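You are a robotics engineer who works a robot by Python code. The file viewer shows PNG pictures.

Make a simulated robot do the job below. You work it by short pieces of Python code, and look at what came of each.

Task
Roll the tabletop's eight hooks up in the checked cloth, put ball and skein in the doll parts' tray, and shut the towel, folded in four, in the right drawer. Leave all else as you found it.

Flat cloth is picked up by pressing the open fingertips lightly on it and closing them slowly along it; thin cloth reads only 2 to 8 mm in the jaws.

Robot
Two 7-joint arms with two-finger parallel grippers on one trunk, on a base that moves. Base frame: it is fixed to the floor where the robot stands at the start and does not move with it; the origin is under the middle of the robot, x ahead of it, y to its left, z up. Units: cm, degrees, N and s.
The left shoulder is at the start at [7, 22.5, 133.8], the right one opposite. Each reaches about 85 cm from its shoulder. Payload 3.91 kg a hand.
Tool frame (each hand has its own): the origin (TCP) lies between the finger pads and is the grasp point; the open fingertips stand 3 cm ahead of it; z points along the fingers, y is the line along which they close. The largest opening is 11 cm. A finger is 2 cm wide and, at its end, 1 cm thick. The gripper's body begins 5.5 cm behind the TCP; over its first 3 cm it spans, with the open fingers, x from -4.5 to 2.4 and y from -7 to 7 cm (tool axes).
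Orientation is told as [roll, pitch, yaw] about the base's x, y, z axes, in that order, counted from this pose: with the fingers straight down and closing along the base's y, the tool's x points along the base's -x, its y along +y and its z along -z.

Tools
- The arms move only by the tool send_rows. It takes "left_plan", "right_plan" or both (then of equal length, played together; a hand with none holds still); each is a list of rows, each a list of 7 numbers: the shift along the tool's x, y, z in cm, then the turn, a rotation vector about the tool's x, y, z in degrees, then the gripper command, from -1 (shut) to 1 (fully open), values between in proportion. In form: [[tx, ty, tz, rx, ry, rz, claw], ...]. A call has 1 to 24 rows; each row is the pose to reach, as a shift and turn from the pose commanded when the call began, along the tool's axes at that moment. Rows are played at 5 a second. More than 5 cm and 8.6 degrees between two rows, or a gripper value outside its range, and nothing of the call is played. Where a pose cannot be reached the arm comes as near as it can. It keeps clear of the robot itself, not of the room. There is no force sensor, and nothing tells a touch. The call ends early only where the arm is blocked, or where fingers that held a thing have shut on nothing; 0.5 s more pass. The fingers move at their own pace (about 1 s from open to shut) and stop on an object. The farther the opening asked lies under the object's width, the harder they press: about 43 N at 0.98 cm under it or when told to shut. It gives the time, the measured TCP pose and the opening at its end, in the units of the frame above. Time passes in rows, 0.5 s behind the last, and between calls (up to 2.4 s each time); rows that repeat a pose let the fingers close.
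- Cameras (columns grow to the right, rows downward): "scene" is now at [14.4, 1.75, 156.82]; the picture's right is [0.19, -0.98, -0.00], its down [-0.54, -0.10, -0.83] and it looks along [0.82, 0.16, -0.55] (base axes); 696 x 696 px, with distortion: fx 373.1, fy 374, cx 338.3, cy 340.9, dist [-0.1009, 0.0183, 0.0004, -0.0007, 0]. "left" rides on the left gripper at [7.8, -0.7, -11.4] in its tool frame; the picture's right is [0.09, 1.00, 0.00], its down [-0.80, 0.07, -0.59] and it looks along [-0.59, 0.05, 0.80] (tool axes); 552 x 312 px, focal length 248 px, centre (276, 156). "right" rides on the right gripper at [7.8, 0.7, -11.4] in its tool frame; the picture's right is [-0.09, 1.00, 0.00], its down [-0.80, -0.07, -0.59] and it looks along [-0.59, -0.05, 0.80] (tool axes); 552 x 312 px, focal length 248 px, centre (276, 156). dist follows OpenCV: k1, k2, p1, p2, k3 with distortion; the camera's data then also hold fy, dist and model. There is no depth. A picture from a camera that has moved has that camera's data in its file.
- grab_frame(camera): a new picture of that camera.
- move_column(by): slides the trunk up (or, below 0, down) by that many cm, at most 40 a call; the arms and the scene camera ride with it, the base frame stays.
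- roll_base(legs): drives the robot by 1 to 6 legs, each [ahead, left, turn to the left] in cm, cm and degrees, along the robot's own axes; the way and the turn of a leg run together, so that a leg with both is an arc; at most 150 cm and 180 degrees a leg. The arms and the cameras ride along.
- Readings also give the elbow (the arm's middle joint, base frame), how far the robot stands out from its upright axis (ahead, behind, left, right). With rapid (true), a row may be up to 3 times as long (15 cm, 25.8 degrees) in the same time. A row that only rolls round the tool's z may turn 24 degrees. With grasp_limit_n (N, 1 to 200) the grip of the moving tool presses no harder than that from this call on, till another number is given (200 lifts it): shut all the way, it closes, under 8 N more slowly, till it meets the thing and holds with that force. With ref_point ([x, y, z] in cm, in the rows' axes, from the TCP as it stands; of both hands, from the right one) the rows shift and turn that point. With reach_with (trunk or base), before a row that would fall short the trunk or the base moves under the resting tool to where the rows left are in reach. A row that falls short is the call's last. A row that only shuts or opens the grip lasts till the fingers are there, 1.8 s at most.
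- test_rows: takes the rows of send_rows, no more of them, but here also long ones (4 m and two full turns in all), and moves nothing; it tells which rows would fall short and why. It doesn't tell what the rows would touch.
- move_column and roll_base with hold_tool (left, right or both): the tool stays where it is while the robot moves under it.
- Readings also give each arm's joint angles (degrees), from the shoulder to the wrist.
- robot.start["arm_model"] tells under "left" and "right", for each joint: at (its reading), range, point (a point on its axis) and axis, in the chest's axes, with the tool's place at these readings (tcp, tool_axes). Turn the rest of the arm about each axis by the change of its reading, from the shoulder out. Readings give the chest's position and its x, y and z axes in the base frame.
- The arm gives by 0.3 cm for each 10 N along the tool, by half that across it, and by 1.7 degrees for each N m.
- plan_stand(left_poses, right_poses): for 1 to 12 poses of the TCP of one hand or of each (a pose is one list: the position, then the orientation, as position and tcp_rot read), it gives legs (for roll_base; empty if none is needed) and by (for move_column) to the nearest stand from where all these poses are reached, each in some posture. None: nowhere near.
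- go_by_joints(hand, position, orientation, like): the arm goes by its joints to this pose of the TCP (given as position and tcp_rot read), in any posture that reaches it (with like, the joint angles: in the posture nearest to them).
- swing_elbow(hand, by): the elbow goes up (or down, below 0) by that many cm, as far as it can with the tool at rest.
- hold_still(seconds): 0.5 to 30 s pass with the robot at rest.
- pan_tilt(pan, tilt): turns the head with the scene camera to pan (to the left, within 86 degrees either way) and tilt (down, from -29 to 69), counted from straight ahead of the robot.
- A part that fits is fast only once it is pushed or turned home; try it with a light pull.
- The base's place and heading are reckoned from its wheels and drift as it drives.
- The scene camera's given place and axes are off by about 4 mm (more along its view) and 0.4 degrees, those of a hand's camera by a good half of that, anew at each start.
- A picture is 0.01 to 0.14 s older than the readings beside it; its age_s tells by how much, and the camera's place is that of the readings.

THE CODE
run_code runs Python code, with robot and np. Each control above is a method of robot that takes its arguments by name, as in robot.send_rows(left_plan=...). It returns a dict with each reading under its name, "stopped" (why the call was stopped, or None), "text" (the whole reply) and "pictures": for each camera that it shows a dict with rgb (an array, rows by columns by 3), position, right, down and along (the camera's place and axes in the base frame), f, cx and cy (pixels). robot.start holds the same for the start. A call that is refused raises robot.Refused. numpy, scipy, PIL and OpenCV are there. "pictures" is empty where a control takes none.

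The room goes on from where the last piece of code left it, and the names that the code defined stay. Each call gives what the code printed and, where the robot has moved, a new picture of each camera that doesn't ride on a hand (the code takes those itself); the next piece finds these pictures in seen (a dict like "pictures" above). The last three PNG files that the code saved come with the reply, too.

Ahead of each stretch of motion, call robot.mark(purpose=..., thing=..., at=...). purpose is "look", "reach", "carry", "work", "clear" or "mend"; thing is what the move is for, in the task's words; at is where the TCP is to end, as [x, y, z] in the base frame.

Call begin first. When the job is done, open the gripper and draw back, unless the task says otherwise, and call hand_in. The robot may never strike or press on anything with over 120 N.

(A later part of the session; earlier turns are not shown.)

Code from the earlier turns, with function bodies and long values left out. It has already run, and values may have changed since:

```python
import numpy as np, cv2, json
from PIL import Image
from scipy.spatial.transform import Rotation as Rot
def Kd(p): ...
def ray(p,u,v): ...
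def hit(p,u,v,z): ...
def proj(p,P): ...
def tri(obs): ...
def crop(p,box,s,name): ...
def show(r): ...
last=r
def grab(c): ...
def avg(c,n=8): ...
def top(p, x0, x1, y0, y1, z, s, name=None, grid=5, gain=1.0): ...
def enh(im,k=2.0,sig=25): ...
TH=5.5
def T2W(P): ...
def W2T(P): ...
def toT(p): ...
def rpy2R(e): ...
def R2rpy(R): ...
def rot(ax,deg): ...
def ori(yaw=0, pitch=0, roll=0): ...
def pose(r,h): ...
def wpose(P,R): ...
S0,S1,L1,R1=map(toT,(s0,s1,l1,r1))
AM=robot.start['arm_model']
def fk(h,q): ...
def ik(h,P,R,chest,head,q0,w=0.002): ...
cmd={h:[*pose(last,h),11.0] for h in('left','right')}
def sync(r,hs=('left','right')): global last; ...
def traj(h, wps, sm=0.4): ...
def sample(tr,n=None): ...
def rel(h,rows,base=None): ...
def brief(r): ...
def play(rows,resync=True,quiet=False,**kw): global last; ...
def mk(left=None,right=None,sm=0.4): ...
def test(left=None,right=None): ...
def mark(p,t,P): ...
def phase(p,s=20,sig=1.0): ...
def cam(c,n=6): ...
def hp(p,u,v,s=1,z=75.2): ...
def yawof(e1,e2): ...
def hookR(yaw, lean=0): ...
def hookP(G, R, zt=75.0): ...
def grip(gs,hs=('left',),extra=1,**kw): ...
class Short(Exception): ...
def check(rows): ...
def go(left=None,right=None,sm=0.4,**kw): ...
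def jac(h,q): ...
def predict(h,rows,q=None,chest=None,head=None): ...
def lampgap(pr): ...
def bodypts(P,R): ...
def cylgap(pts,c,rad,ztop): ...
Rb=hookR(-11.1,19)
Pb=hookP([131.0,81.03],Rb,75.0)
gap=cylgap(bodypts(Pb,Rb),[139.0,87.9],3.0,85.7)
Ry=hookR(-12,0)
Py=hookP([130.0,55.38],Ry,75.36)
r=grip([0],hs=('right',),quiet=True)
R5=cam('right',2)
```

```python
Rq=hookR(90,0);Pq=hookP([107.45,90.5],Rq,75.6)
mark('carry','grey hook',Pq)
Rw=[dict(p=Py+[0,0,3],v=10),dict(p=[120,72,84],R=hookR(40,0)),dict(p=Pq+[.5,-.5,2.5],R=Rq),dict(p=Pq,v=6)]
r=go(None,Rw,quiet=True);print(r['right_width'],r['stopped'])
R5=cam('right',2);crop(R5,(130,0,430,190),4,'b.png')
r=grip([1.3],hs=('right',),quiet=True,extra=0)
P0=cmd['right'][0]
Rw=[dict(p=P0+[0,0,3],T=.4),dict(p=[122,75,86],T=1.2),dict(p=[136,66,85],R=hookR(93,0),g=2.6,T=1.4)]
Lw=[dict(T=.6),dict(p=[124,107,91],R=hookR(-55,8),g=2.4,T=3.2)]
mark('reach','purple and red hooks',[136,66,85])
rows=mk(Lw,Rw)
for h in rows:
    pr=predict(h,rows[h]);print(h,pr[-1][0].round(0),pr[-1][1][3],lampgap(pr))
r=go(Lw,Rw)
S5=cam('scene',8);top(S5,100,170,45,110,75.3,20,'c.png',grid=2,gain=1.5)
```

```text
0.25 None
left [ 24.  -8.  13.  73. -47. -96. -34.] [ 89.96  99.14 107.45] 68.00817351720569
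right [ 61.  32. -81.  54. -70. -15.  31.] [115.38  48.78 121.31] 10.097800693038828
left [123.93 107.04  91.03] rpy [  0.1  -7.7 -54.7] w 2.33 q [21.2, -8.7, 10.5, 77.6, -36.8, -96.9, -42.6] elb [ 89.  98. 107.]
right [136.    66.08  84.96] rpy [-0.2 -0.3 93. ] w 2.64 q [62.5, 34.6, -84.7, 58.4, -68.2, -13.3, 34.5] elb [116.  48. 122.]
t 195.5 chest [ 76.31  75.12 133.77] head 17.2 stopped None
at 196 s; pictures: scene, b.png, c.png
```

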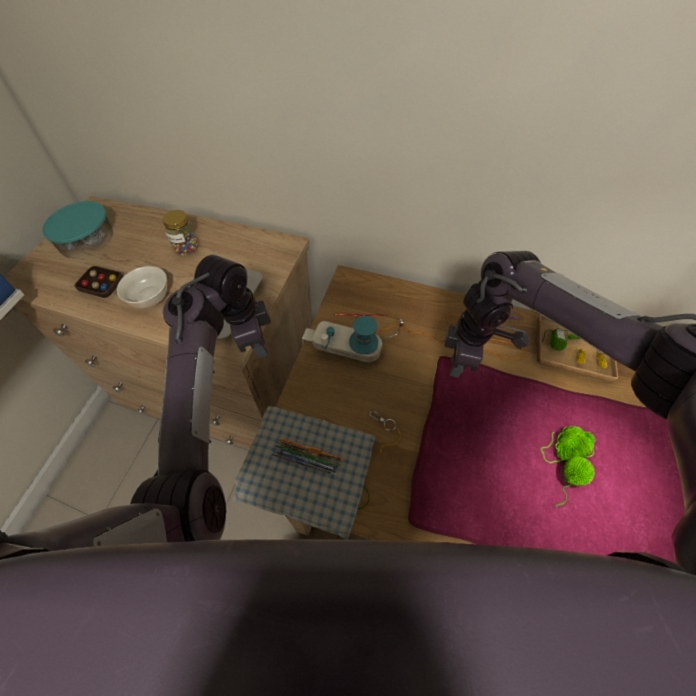

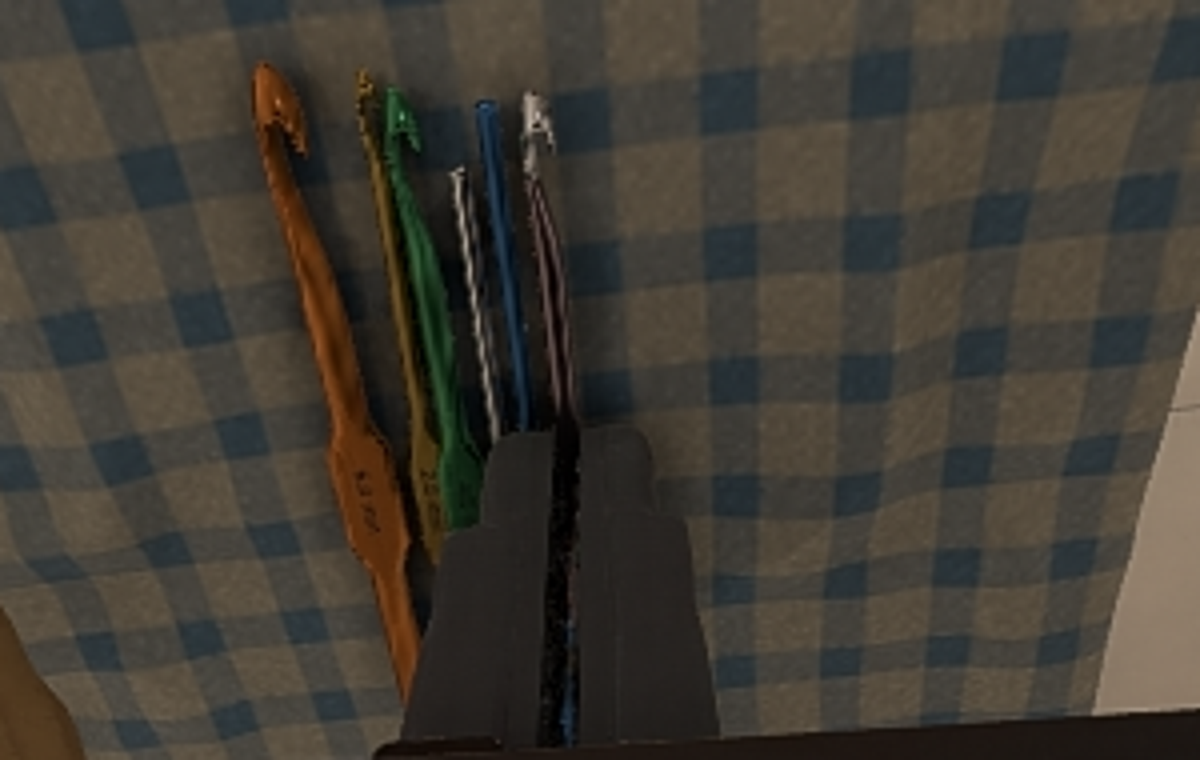

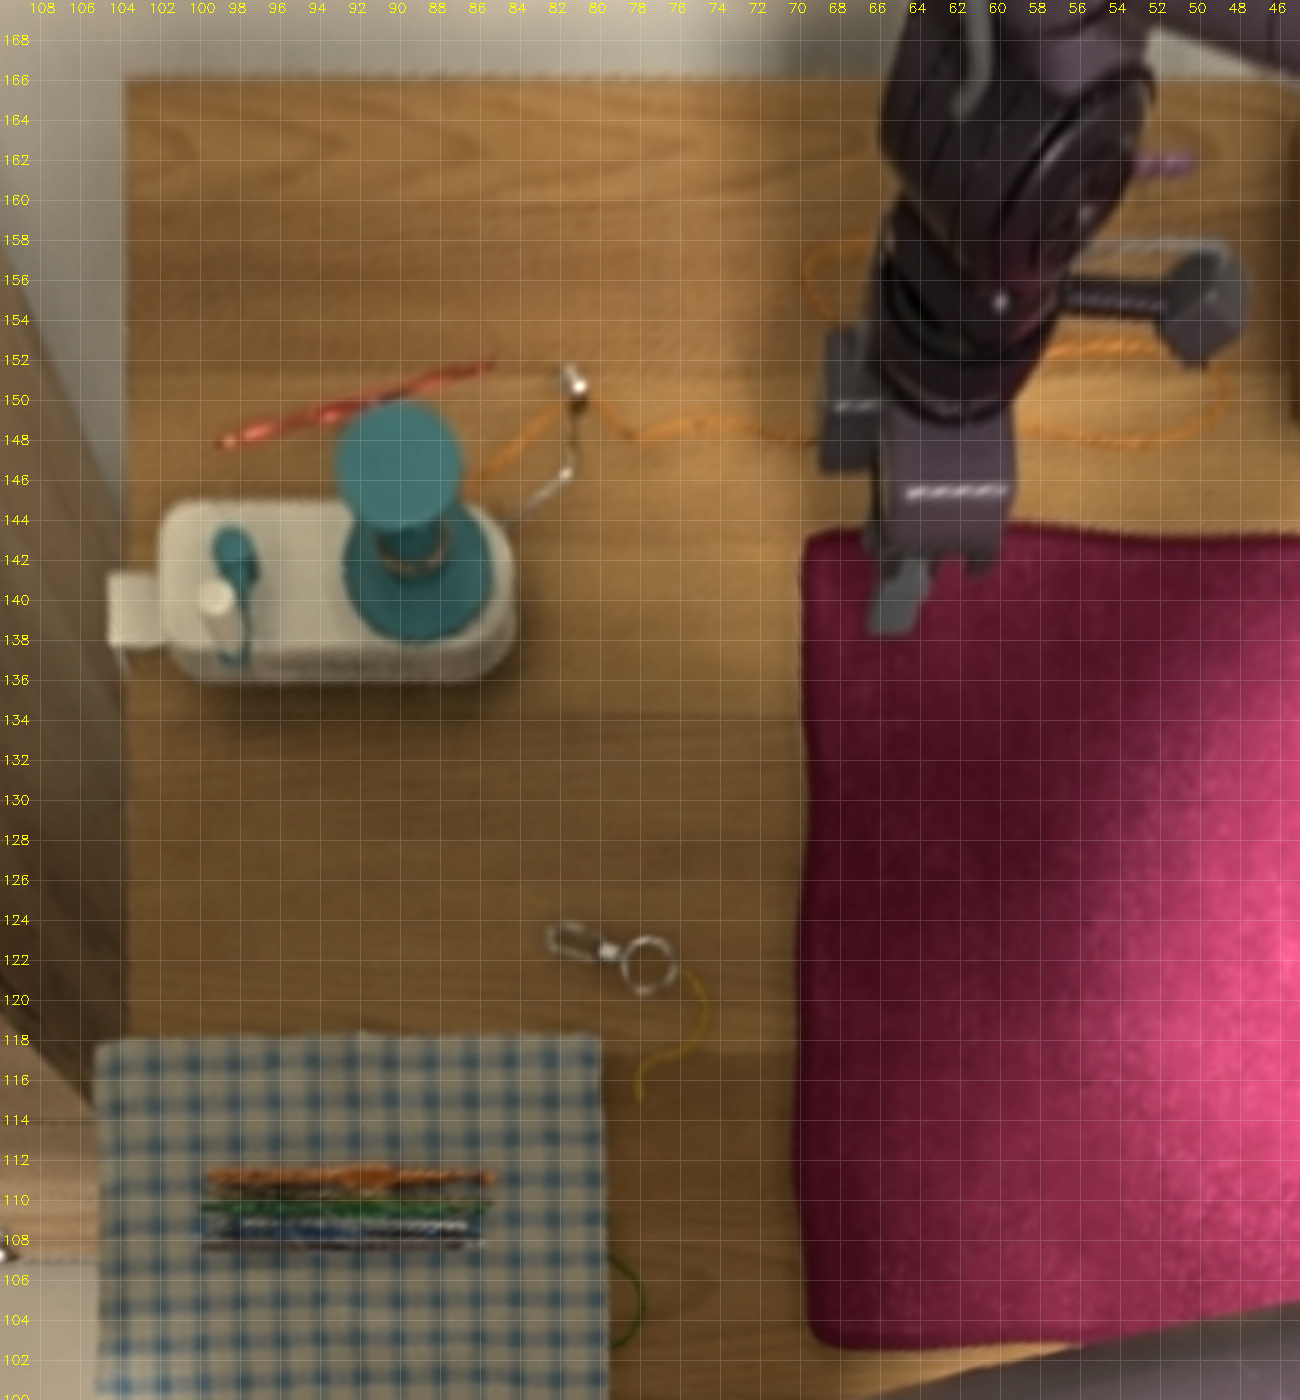

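```python
mark('reach','purple and red hooks',[136,66,85])
r=robot.swing_elbow(hand='left',by=10);sync(r)
r=robot.move_column(by=-17,hold_tool='both');sync(r);brief(r)
sh=np.array([15,-10,0.])
Rr=hookR(-73.5,8);Pr=hookP([148.4,95.0],Rr);Ru=hookR(92,0);Pu=hookP([161.4,58.5],Ru)
print('gap',cylgap(bodypts(Pr,Rr),[139.0,87.9],3.0,85.7),cylgap(bodypts(Pr,Rr),[134.5,96.5],1.2,84.2))
Lw=[dict(p=Pr-sh+[0,0,12],R=Rr),dict(p=Pr-sh)];Rw=[dict(p=Pu-sh+[0,0,5],R=Ru),dict(p=Pu-sh)]
t=test(Lw,Rw)
rows=mk(Lw,Rw)
for h in rows:
    pr=predict(h,rows[h]);print(h,pr[-1][0].round(0),pr[-1][1][3:5],lampgap([(q,p+sh,e) for q,p,e in pr]))
```

```text
left [124.03 107.03  91.06] rpy [  0.   -7.9 -55. ] w 2.33 q [24.4, -10.7, 16.0, 76.1, -52.2, -100.2, -31.6] elb [ 91.  98. 106.]
right [136.04  66.07  85.  ] rpy [-0.3 -0.3 93. ] w 2.64 q [63.7, 35.8, -84.3, 60.8, -70.0, -13.4, 36.0] elb [116.  47. 121.]
t 199.2 chest [ 76.31  75.11 132.37] head 17.2 stopped None
gap 1.0692689548916112 5.028559413928734
8 rows: left hand would fall short: row 7, 8 (row 7: the arm is stretched; short by 1.9 cm and 0.0 degrees; the last pose is in reach with the trunk moved by -15.0 cm; with reach_with the robot looks for a place from which the rows are in reach)
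right hand would fall short: row 5, 6, 7, 8 (row 5: joint 3 at its end (1 is at the shoulder); short by 1.3 cm and 0.0 degrees; the last pose is in reach with the trunk moved by -5.0 cm; with reach_with the robot looks for a place from which the rows are in reach)
left [ -66.  -23. -147.   12.  -84.   97. -172.] [[ 55.31  78.81 122.79]
 [ 35.91  59.1  115.58]] 51.59003302595788
right [  -8.  -23.   54.  144.  -84. -115.   92.] [[ 83.39  64.43 104.28]
 [102.07  46.89 116.91]] 2.096274113436932
at 199 s; pictures: scene
```

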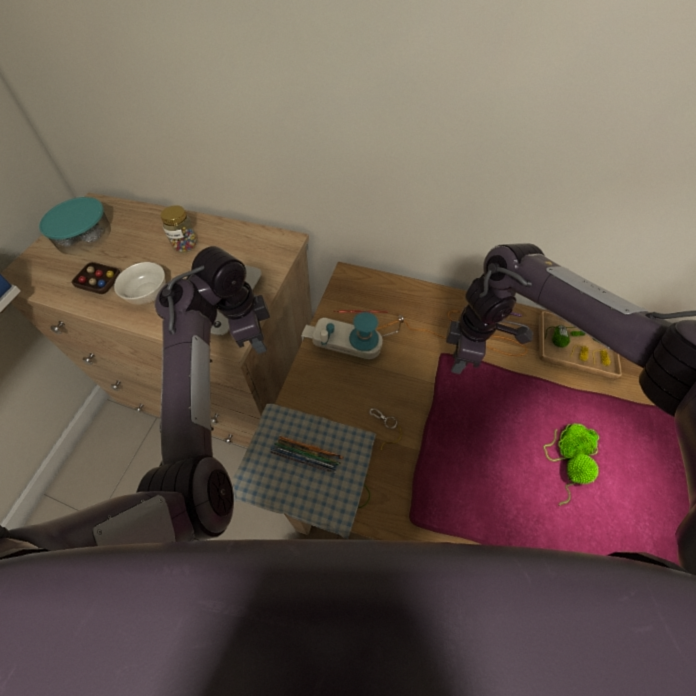

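```python
def predict(h,rows,q=None,chest=None,head=None):
    q=np.array(last[h+'_joint angles'] if q is None else q,float)
    chest=W2T(last['chest position']) if chest is None else np.array(chest,float)
    head=last['robot x, y, heading'][2]-TH if head is None else head
    Rc=rot('z',head);out=[];rg=np.array(AM[h]['range'])
    for P,R,g in rows:
        for it in range(8):
            p,r,J=jac(h,q);e=np.r_[Rc.T@(P-chest)-p,Rot.from_matrix(Rc.T@R@r.T).as_rotvec()*30]
            dq=J.T@np.linalg.solve(J@J.T+2e-3*np.eye(6),e);dq*=min(1,5/max(abs(dq).max(),1e-9))
            q=np.clip(q+dq,rg[:,0],rg[:,1])
        out.append((q.copy(),fk(h,q)[2]@Rc.T+chest,np.linalg.norm(e)))
    return out
sh=np.array([16.7,-10.1,0.])
Rr=hookR(-73.5,10);Pr=hookP([148.2,95.6],Rr);Ru=hookR(92,0);Pu=hookP([161.4,57.5],Ru)
RrH=rot('y',-22)@Rr
Lw=[dict(p=Pr-sh+[0,0,13],R=RrH)];Rw=[dict(p=Pu-sh+[-1.5,0,7],R=Ru)]
t=test(Lw,Rw)
rows=mk(Lw,Rw);ch=W2T(last['chest position'])
for h,Pf,Rf in(('left',Pr,Rr),('right',Pu,Ru)):
    pr=predict(h,rows[h]);print(h,pr[-1][0].round(0),pr[-1][1][3],pr[-1][2])
    p2=predict(h,[rows[h][-1]]*4,pr[-1][0],ch-[0,0,8]);print(' low',p2[-1][0].round(0),p2[-1][1][3],p2[-1][2],[round(lampgap([(q,p+sh*s,e) for q,p,e in p2[-1:]]),1) for s in np.linspace(0,1,6)])
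    p3=predict(h,[(Pf,Rf,0)]*6,p2[-1][0],ch+sh-[0,0,8]);print(' grasp',p3[-1][0].round(0),p3[-1][1][3],p3[-1][2],lampgap(p3[-1:]))
```

```text
6 rows: every row is in reach
left [ 27.   1.   2.  69. -51. -68. -42.] [ 90.28 103.64 106.53] 5.396984176823178e-10
 low [ 32.  -9.  15.  76. -66. -85. -37.] [ 93.6   99.88 100.17] 1.608357975235411e-14 [np.float64(69.1), np.float64(66.0), np.float64(62.9), np.float64(59.9), np.float64(56.8), np.float64(53.8)]
 grasp [ 44.  -1.  -0.  36. -46. -76. -45.] [114.11  94.7  104.4 ] 2.6869053263332328e-14 54.34525572925594
right [ 70.   8. -99.   9. -68.   7.  19.] [116.56  61.93 121.73] 0.3329854782020925
 low [ 74.  22. -81.  33. -79. -11.  25.] [118.31  54.76 116.93] 1.9985902448618357e-14 [np.float64(17.7), np.float64(15.6), np.float64(13.5), np.float64(11.5), np.float64(9.3), np.float64(7.2)]
 grasp [  73.    5. -136.   12.  -56.   38.   42.] [133.21  52.64 114.12] 9.525981755083312e-06 9.981001276795364
at 199 s; pictures: scene
```

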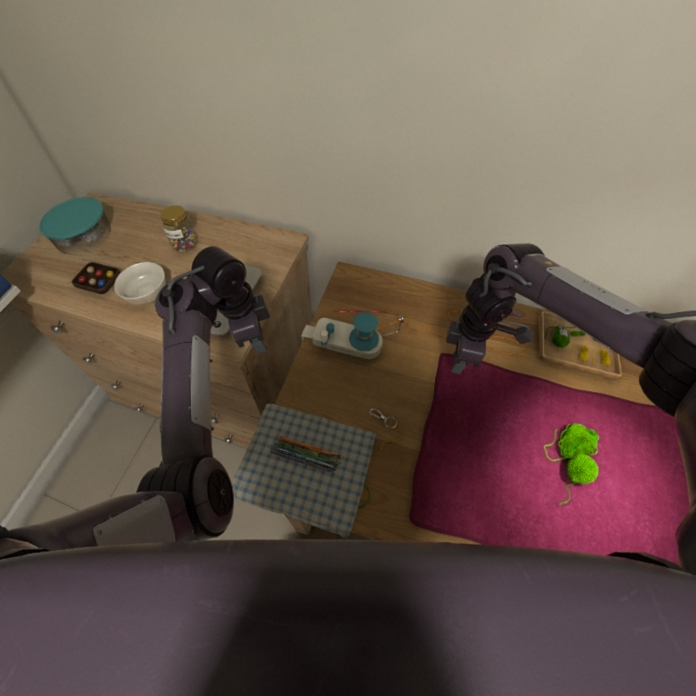

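```python
mark('reach','purple and red hooks',Pu+[-1.5,0,7])
RrH=rot('y',-27)@Rr
r=go([dict(p=Pr-sh+[0,0,13],R=RrH)],[dict(p=[139,66.8,85],R=Ru)],quiet=True)
r=robot.move_column(by=-11,hold_tool='both');sync(r);brief(r)
Rw=[dict(p=Pu-sh+[-1.5,0,6],R=rot('y',-4)@Ru)]
pr=predict('right',mk(None,Rw)['right']);g=min(lampgap([(q,p+sh*s,e) for q,p,e in pr[-1:]]) for s in np.linspace(0,1,6));print(pr[-1][0].round(0),g)
if last['chest position'][2]<123 and g>4:
    r=go(None,Rw,quiet=True)
    leg=rot('z',-(last['robot x, y, heading'][2]-TH))@sh
    r=robot.roll_base(legs=[[leg[0],leg[1],0]]);sync(r);brief(r)
    L5=cam('left',3);R5=cam('right',3)
    crop(L5,(0,0,552,312),2.5,'a.png');top(R5,150,174,44,72,75.4,35,'b.png',grid=1,gain=1.3);crop(R5,(0,0,552,312),2.5,'c.png')
```

```text
left [131.47 105.88  91.11] rpy [ 27.  -16.3 -79.9] w 2.33 q [31.5, -11.1, 18.1, 81.6, -72.4, -84.7, -34.0] elb [93. 99. 97.]
right [139.    66.79  84.98] rpy [ 0.1  0.1 92.4] w 2.64 q [74.4, 35.8, -80.7, 61.7, -83.9, -11.2, 39.3] elb [117.  48. 115.]
t 203.2 chest [ 76.3   75.12 121.51] head 17.2 stopped None
[ 75.  28. -83.  47. -78. -11.  32.] 7.188325914581018
left [148.39  96.09  91.05] rpy [ 27.  -16.3 -79.8] w 2.33 q [31.6, -11.3, 18.4, 81.7, -72.7, -85.1, -34.0] elb [111.  89.  97.]
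right [160.24  57.79  83.97] rpy [-3.9  0.  92. ] w 2.64 q [77.5, 30.3, -87.2, 50.7, -76.9, -8.4, 34.7] elb [135.  41. 116.]
t 206.4 chest [ 93.29  65.25 121.36] head 17.6 stopped None
at 206 s; pictures: scene, a.png, b.png, c.png
```

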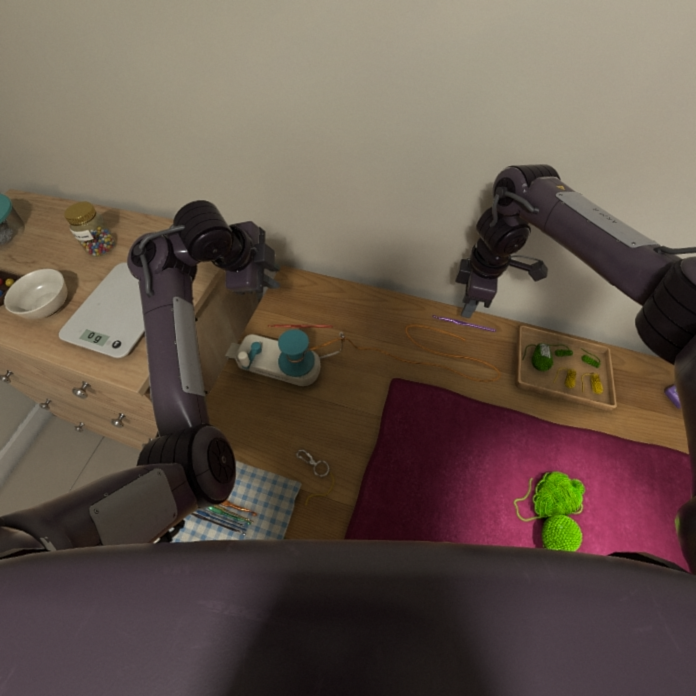

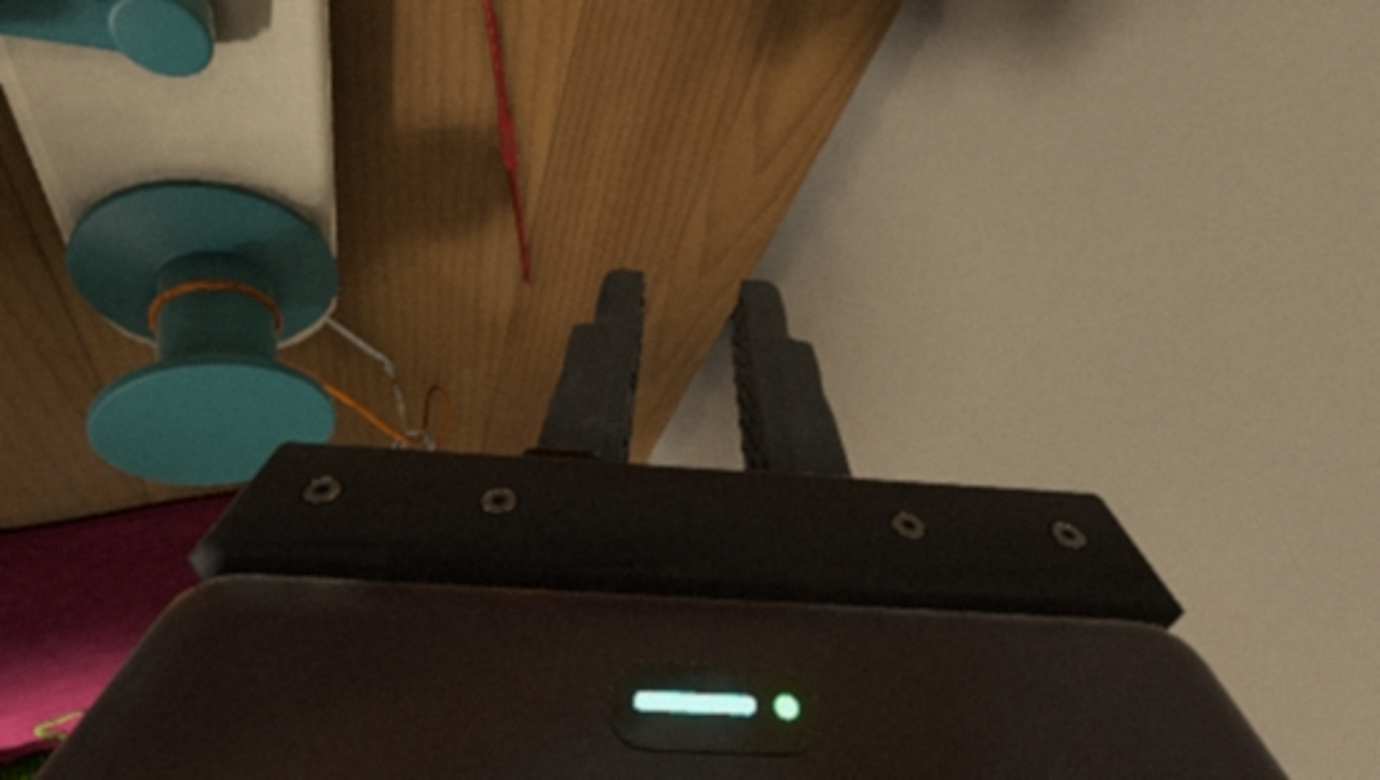

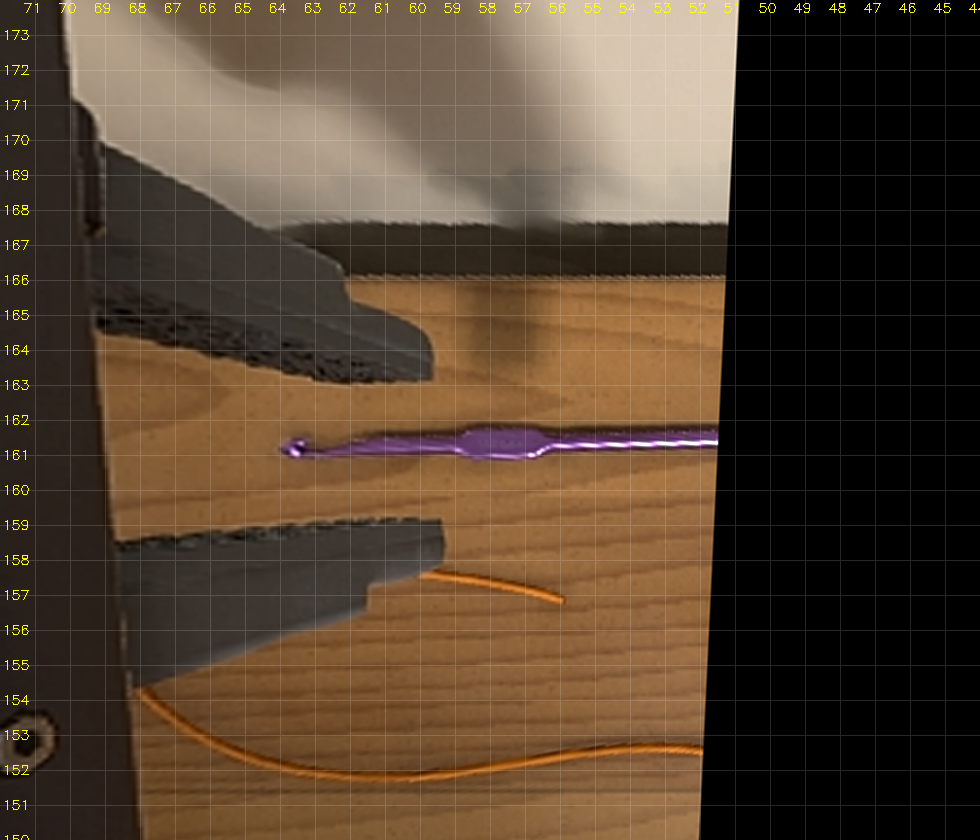

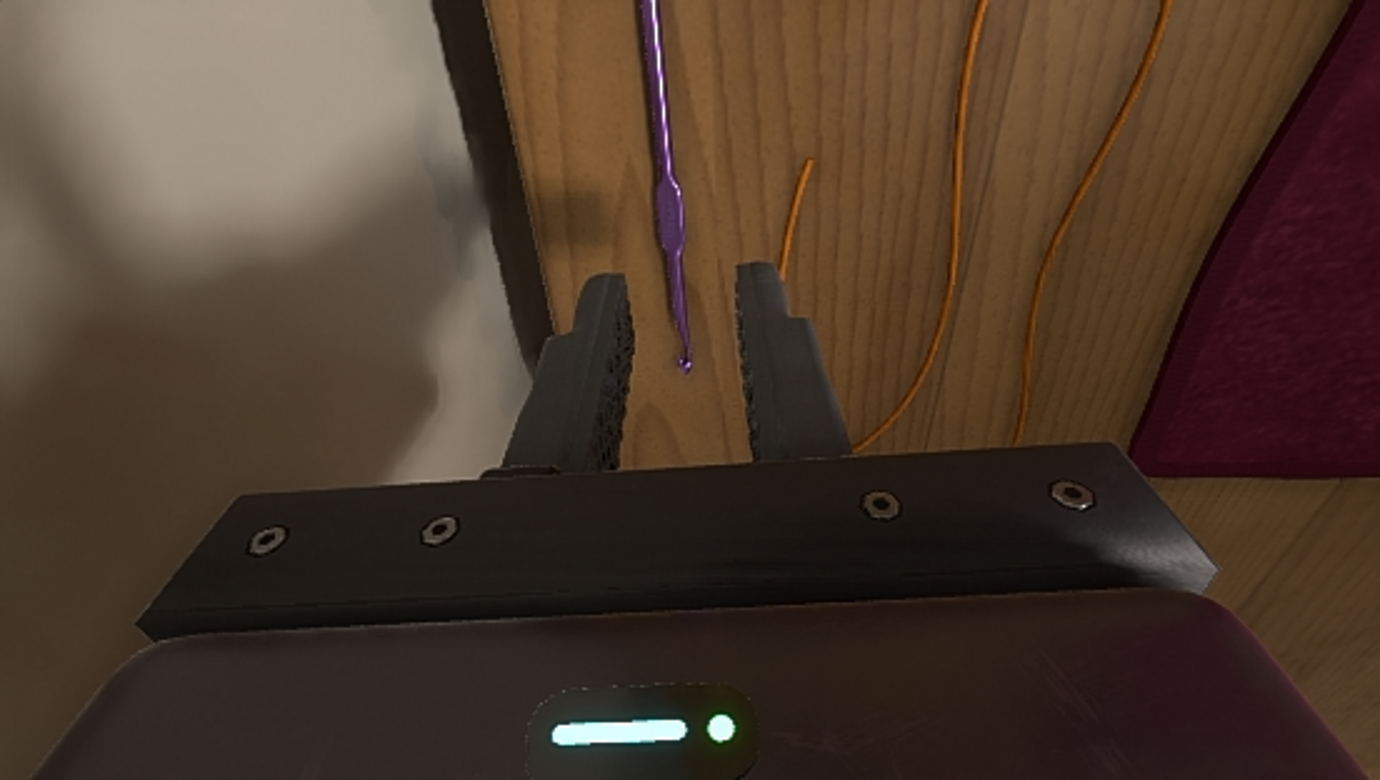

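```python
print('socket',tri([(S0,470,272),(S1,673,192)]))
S6=cam('scene',8)
e1,e2,tr=hp(L5,527,283,2.5),hp(L5,488,1,2.5),hp(L5,509,140,2.5);print('red',e1,e2,tr,yawof(e2,e1))
print('spool',tri([(L5,212/2.5,420/2.5),(S6,294,340)]))
for z in(85.2,85.6,86):
    print(z,[hp(L5,u,v,2.5,z) for u,v in((88,425),(335,415),(212,362),(212,484))])
print('base edge',hp(L5,330,50,2.5,78.3),hp(L5,335,230,2.5,78.3))
top(L5,136,158,80,104,75.2,40,'a.png',grid=1,gain=1.3)
top(S6,130,170,40,106,75.2,20,'b.png',grid=2,gain=1.3)
```

```text
socket (array([170.79, -43.02,  92.04]), [0.21214460210053782, 0.2121446021006019])
red [151.38  84.54  75.2 ] [147.69  97.03  75.2 ] [149.21  92.13  75.2 ] -73.52833338045107
spool (array([139.32,  88.54,  85.37]), [0.29202973014312367, 0.2920297301431216])
85.2 [array([136.64,  88.89,  85.2 ]), array([141.95,  88.28,  85.2 ]), array([139.35,  90.93,  85.2 ]), array([138.66,  85.51,  85.2 ])]
85.6 [array([136.77,  89.39,  85.6 ]), array([141.92,  88.8 ,  85.6 ]), array([139.39,  91.37,  85.6 ]), array([138.73,  86.12,  85.6 ])]
86 [array([136.9 ,  89.89,  86.  ]), array([141.89,  89.32,  86.  ]), array([139.44,  91.8 ,  86.  ]), array([138.79,  86.72,  86.  ])]
base edge [142.74  95.92  78.3 ] [142.73  89.76  78.3 ]
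at 206 s; pictures: a.png, b.png
```

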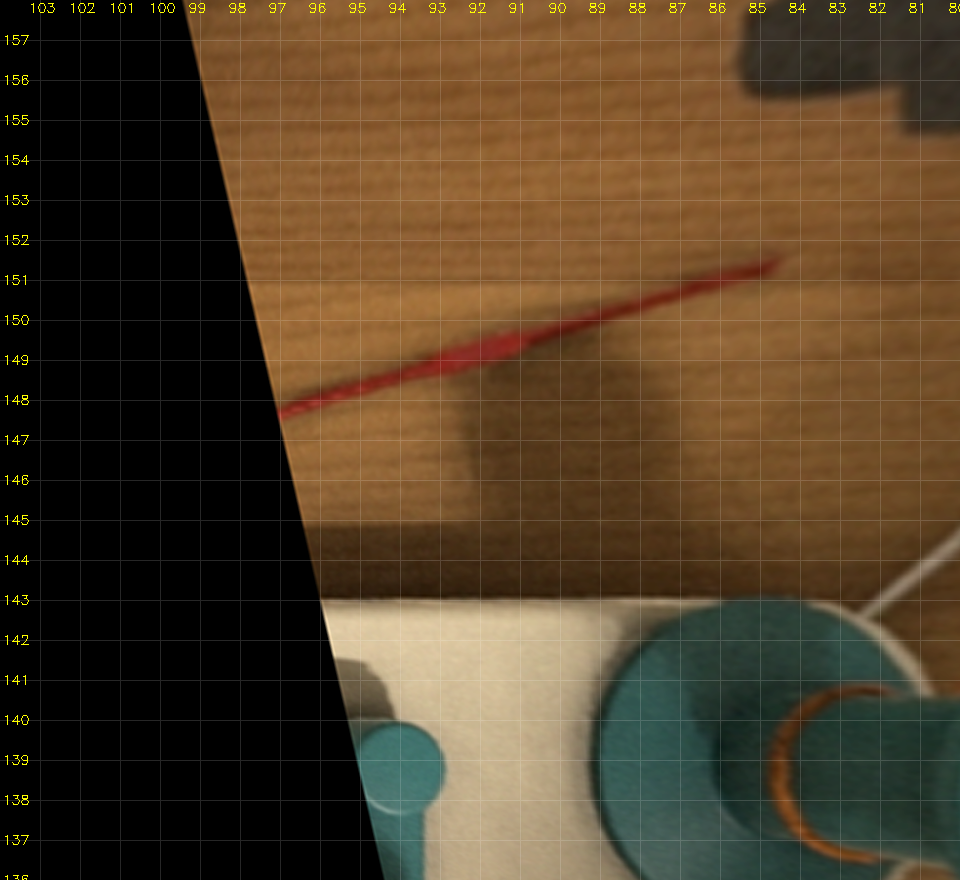

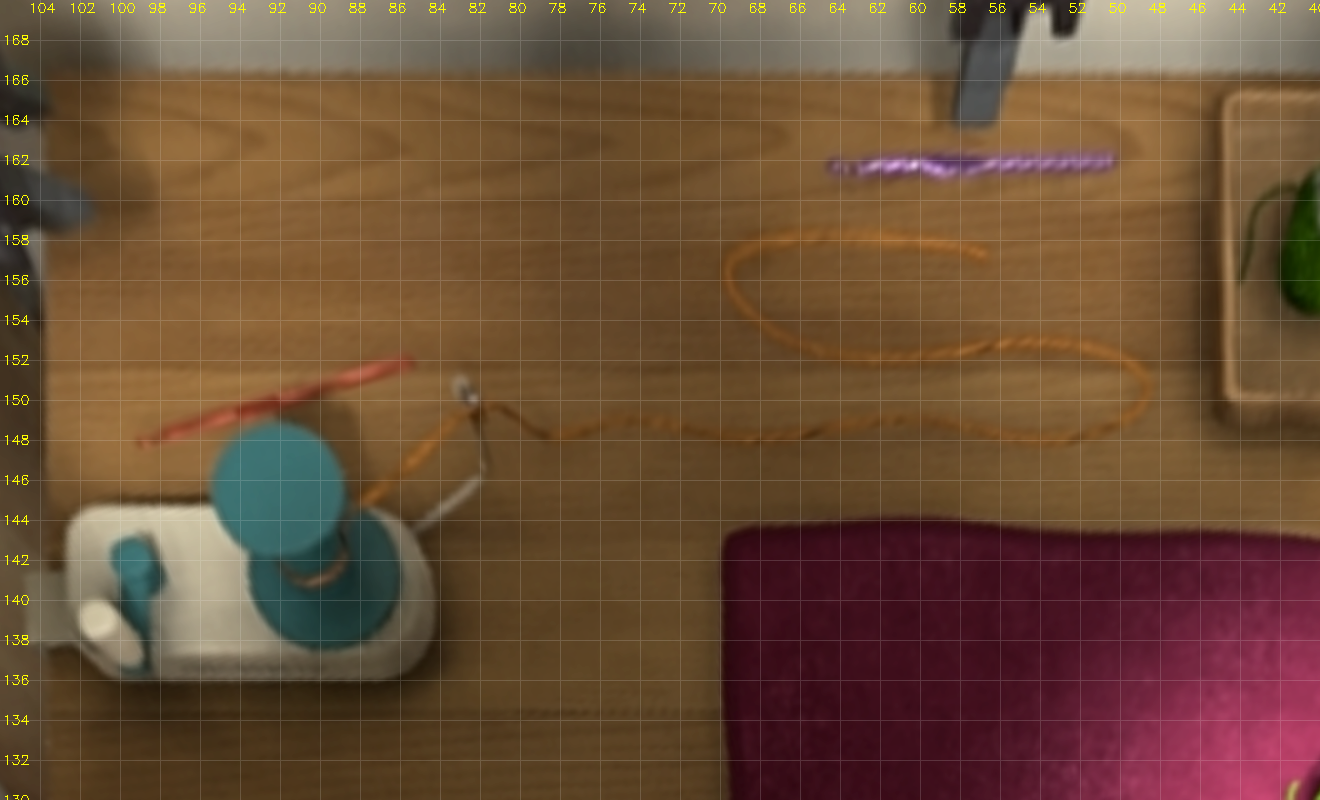

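```python
Rr=hookR(-73.5,15);Pr=hookP([148.3,95.0],Rr,75.0)
Ru=hookR(91,0);Pu=hookP([161.35,55.0],Ru,75.02)
Lw=[dict(p=Pr+[.8,.8,6],R=rot('y',-9)@Rr,T=.7),dict(p=Pr+[.1,.2,1.8],R=Rr,g=2.0,T=.6),dict(p=Pr,T=.5)]
Rw=[dict(p=Pu+[0,.5,3],R=Ru,T=.7),dict(p=Pu+[0,0,1.2],g=2.1,T=.6),dict(p=Pu,T=.5)]
rows=mk(Lw,Rw)
gs=[(round(cylgap(bodypts(p,R),[139.3,88.5],2.8,85.6),1),round(cylgap(bodypts(p,R),[134.5,96.5],1.2,84.2),1)) for p,R,g in rows['left']];print(np.array(gs).T)
pr=predict('right',rows['right']);print(pr[-1][0].round(0),lampgap(pr))
if np.min(gs)>.9:
    mark('reach','purple and red hooks',Pu)
    r=go(Lw,Rw,resync=False);print(Pr,Pu)
    r=grip([0],hs=('left','right'),quiet=True);print(r['left_width'],r['right_width'])
    L5=cam('left',2);R5=cam('right',2);crop(L5,(130,0,430,190),3,'a.png');crop(R5,(130,0,430,190),3,'b.png')
```

```text
[[7.6 6.8 5.7 4.6 3.6 2.7 1.7 1.1 0.9 0.8 0.8]
 [8.4 7.7 6.9 6.2 5.7 5.3 5.  4.9 4.8 4.7 4.7]]
[ 73.  18. -93.  21. -72.   2.  21.] 7.363361879893219
at 206 s; pictures: none, as the robot has not moved
```

```python
Pr=hookP([148.12,95.6],Rr,75.0)
Lw=[dict(p=Pr+[.8,.8,6],R=rot('y',-9)@Rr,T=.7),dict(p=Pr+[.1,.2,1.8],R=Rr,g=2.0,T=.6),dict(p=Pr,T=.5)]
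rows=mk(Lw,Rw)
gs=[cylgap(bodypts(p,R),[139.3,88.5],2.8,85.6) for p,R,g in rows['left']];print(min(gs))
if np.min(gs)>1.0:
    mark('reach','purple and red hooks',Pu)
    r=go(Lw,Rw,resync=False);print(Pr,Pu)
    r=grip([0],hs=('left','right'),quiet=True);print(r['left_width'],r['right_width'])
    L5=cam('left',2);R5=cam('right',2);crop(L5,(130,0,430,190),3,'a.png');crop(R5,(130,0,430,190),3,'b.png')
```

```text
1.0385071014839364
left [148.05  95.93  78.14] rpy [  0.2 -15.  -73.6] w 2.01 q [42.6, -3.0, 10.5, 43.1, -56.6, -83.2, -40.4] elb [114.  94. 101.]
right [161.55  55.04  78.02] rpy [-0.1 -0.1 91.1] w 2.11 q [73.6, 20.2, -91.4, 25.3, -72.6, -0.2, 21.7] elb [135.  46. 113.]
t 209.2 chest [ 93.32  65.28 121.36] head 17.7 stopped None
[148.05  95.84  78.13] [161.35  55.    78.02]
0.19 0.34
at 210 s; pictures: scene, a.png, b.png
```

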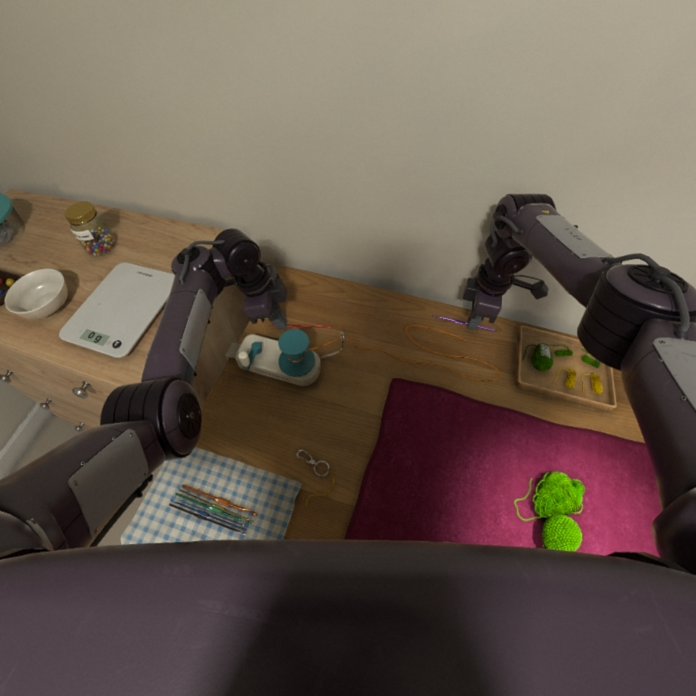

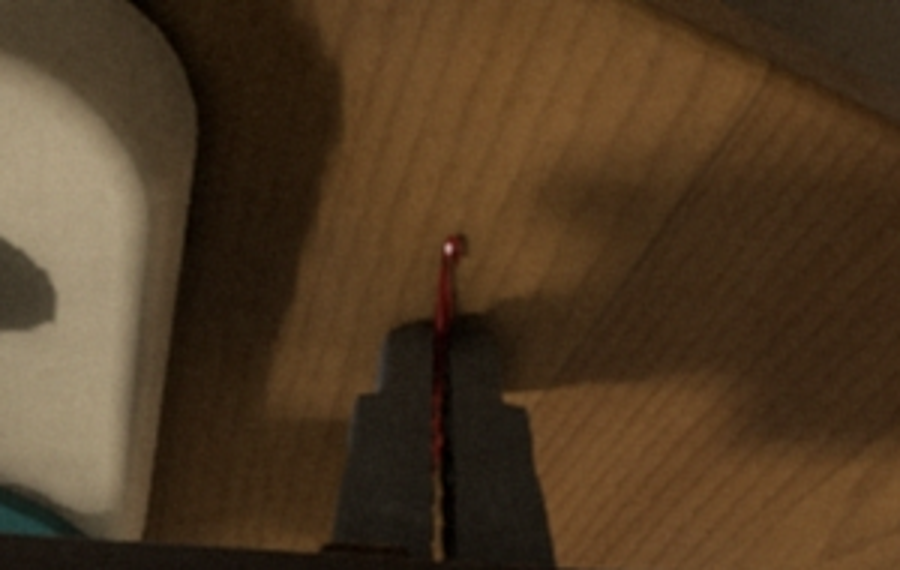

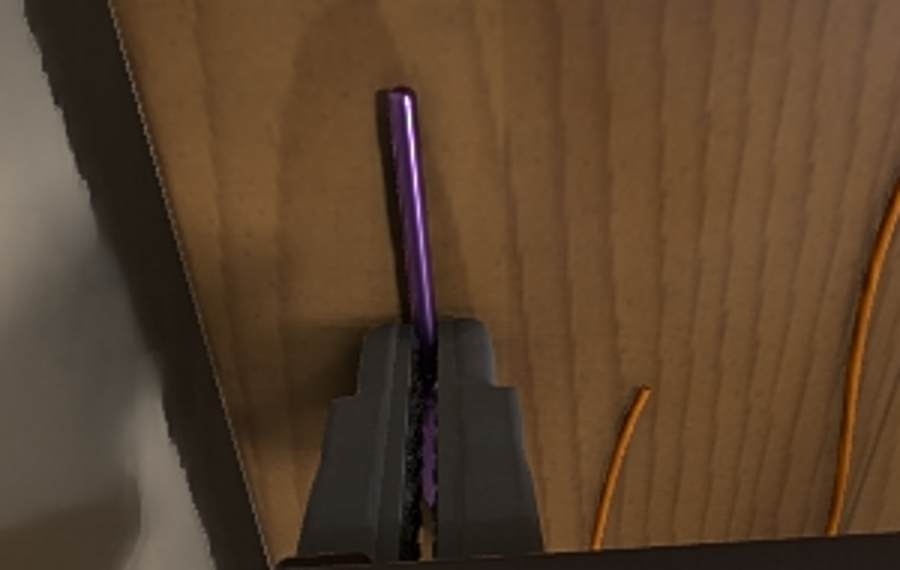

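```python
def legs(targets):
    x=W2T(list(last['robot x, y, heading'][:2])+[0]);h=last['robot x, y, heading'][2]-TH;out=[]
    for a,b,h2 in targets:
        d=np.array([a,b,0])-x;dh=h2-h;v=rot('z',-(h+dh/2))@d
        if abs(dh)>.5: v*=np.radians(dh/2)/np.sin(np.radians(dh/2))
        out.append([float(v[0]),float(v[1]),float(dh)]);x=np.array([a,b,0.]);h=h2
    return out
mark('carry','purple and red hooks',[124,85,92])
Lw=[dict(p=Pr+[.3,.3,2],T=.4),dict(p=Pr+[1,.8,6],R=rot('y',-9)@Rr,T=.4),dict(p=Pr+[.5,.8,13.5],R=rot('y',-27)@Rr,T=.7)]
Rw=[dict(p=Pu+[0,0,2],T=.4),dict(p=Pu+[-1,2,6],T=1.1)]
r=go(Lw,Rw,quiet=True);print(r['left_width'],r['right_width'])
if min(r['left_width'],r['right_width'])>.1:
    r=robot.roll_base(legs=legs([(77,70,12),(62,91.5,0)]));sync(r);brief(r)
    r=robot.move_column(by=10,hold_tool='both');sync(r);brief(r)
    S5=cam('scene',8);top(S5,92,140,64,110,75.1,25,'c.png',grid=2,gain=1.5)
```

```text
0.19 0.34
left [124.36 104.78  91.58] rpy [ 27.6 -20.8 -99.5] w 0.19 q [35.9, -14.1, 27.8, 77.4, -82.1, -86.1, -32.1] elb [ 87. 108.  99.]
right [123.77  63.49  83.98] rpy [ 0.  -0.2 73.6] w 0.34 q [77.9, 26.8, -87.0, 41.8, -79.9, -5.3, 30.7] elb [ 96.  57. 116.]
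t 216.3 chest [ 62.25  91.53 121.42] head 0.0 stopped None
left [124.32 104.84  91.57] rpy [ 27.7 -20.8 -99.6] w 0.19 q [24.8, -1.1, 9.0, 72.9, -57.1, -63.8, -44.6] elb [ 83. 114. 105.]
right [124.08  63.48  83.82] rpy [ 0.  -0.1 73.6] w 0.34 q [70.3, 8.5, -104.3, 9.7, -67.0, 12.8, 22.7] elb [ 97.  67. 121.]
t 218.8 chest [ 62.28  91.54 131.26] head 0.0 stopped None
at 219 s; pictures: scene, c.png
```

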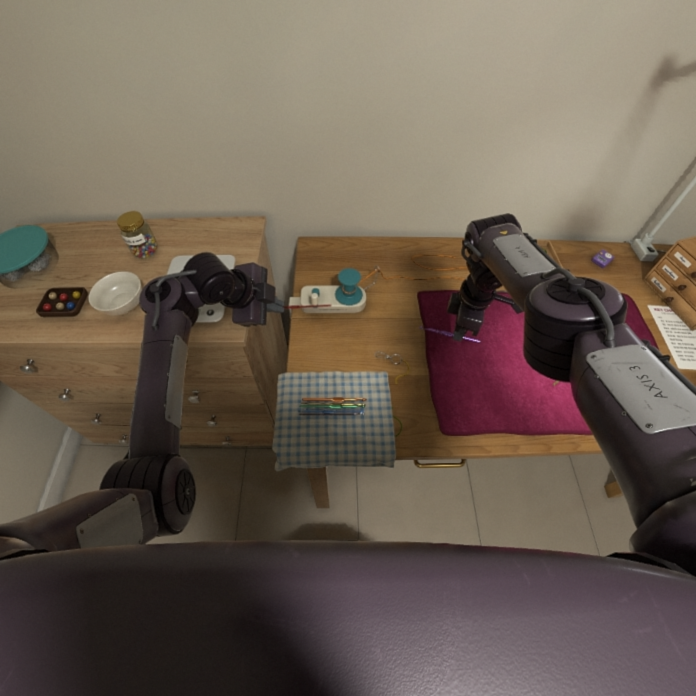

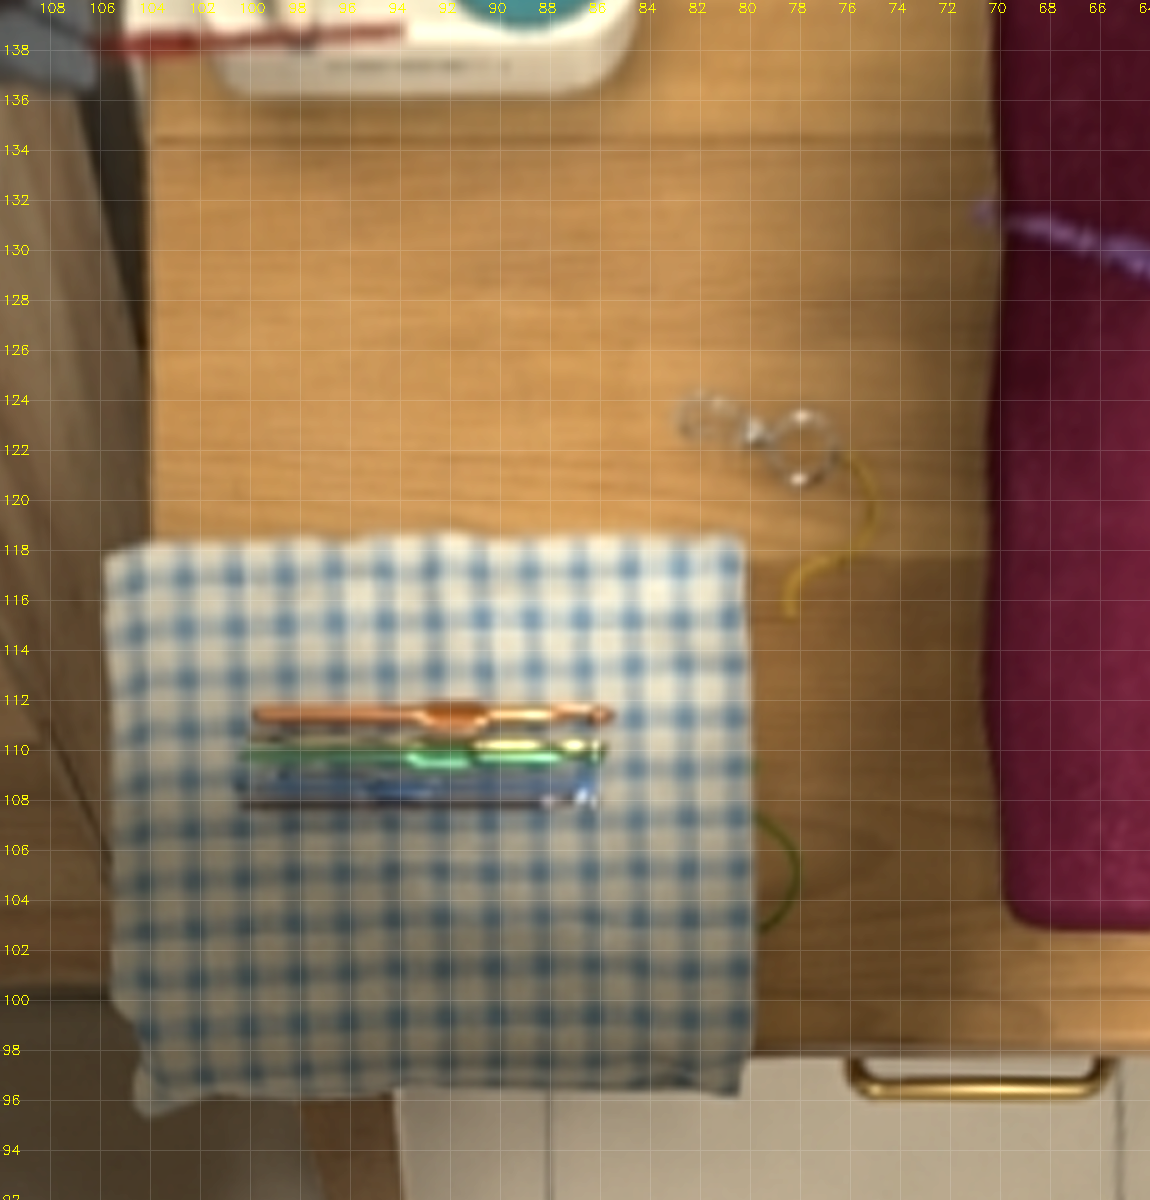

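```python
Rq=hookR(-90,15);Pq=hookP([110.0,96.4],Rq,75.9)
mark('carry','red hook',Pq)
r=go([dict(p=Pq+[2,1,4],R=Rq,T=1.1),dict(p=Pq,T=.6)],[dict(p=[112,74,84],R=hookR(90,0),T=1.7)])
L5=cam('left',2);crop(L5,(130,0,430,190),4,'a.png')
r=grip([1.3],quiet=True,extra=0)
P0=cmd['left'][0]
Ru=hookR(90,0);Pu=hookP([108.4,90.2],Ru,75.8)
mark('carry','purple hook',Pu)
r=go([dict(p=P0+[0,0,2.5],T=.3),dict(p=[116.3,103.5,83],R=hookR(-90,5),g=3.4,T=.8),dict(T=.9)],[dict(T=.4),dict(p=Pu+[0,-1,3],R=Ru,T=1.0),dict(p=Pu,T=.6)])
R5=cam('right',2);crop(R5,(130,0,430,190),4,'b.png')
r=grip([1.4],hs=('right',),quiet=True,extra=0)
P0=cmd['right'][0]
mark('reach','checked cloth',[116.3,83,81])
r=go([dict(T=.3),dict(p=[116.3,99.8,81],R=hookR(-90,0),T=.9)],[dict(p=P0+[0,0,2.5],T=.3),dict(p=[116.3,83,81],g=3.4,T=.9)])
L5=cam('left',3);R5=cam('right',3)
Image.fromarray(np.hstack([top(L5,102,124,82,106,75.2,35,grid=1,gain=1.3),top(R5,102,124,76,100,75.2,35,grid=1,gain=1.3)])).save('c.png')
```

```text
left [109.91  96.64  79.09] rpy [  0.  -15.  -90.2] w 0.19 q [14.5, -4.7, -5.1, 68.6, -54.9, -75.7, -30.0] elb [ 78. 111. 103.]
right [111.54  74.03  84.21] rpy [-0.1 -0.1 89.8] w 0.34 q [64.7, 33.1, -90.2, 75.9, -70.3, -17.0, 40.2] elb [ 92.  54. 120.]
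t 221.5 chest [ 62.17  91.52 131.43] head 0.0 stopped None
left [116.3  103.62  82.96] rpy [ -0.1  -5.1 -89.9] w 3.41 q [26.2, -2.0, -1.9, 61.3, -56.1, -85.0, -31.4] elb [ 84. 113. 105.]
right [108.41  90.12  78.76] rpy [-0.1 -0.1 90.2] w 0.34 q [58.6, 8.0, -92.4, 59.6, -67.1, -23.2, 47.4] elb [ 94.  67. 116.]
t 225.5 chest [ 62.2   91.65 131.43] head 0.0 stopped None
left [116.33  99.76  81.  ] rpy [ -0.1  -0.  -89.9] w 3.41 q [29.2, -1.5, -15.7, 55.6, -46.6, -81.3, -29.2] elb [ 85. 113. 106.]
right [116.33  82.98  80.97] rpy [ 0.   0.  90.3] w 3.44 q [64.8, 9.8, -92.9, 47.0, -67.3, -13.2, 34.9] elb [ 96.  66. 119.]
t 229.1 chest [ 62.24  91.6  131.48] head 0.0 stopped None
at 229 s; pictures: scene, a.png, b.png, c.png
```

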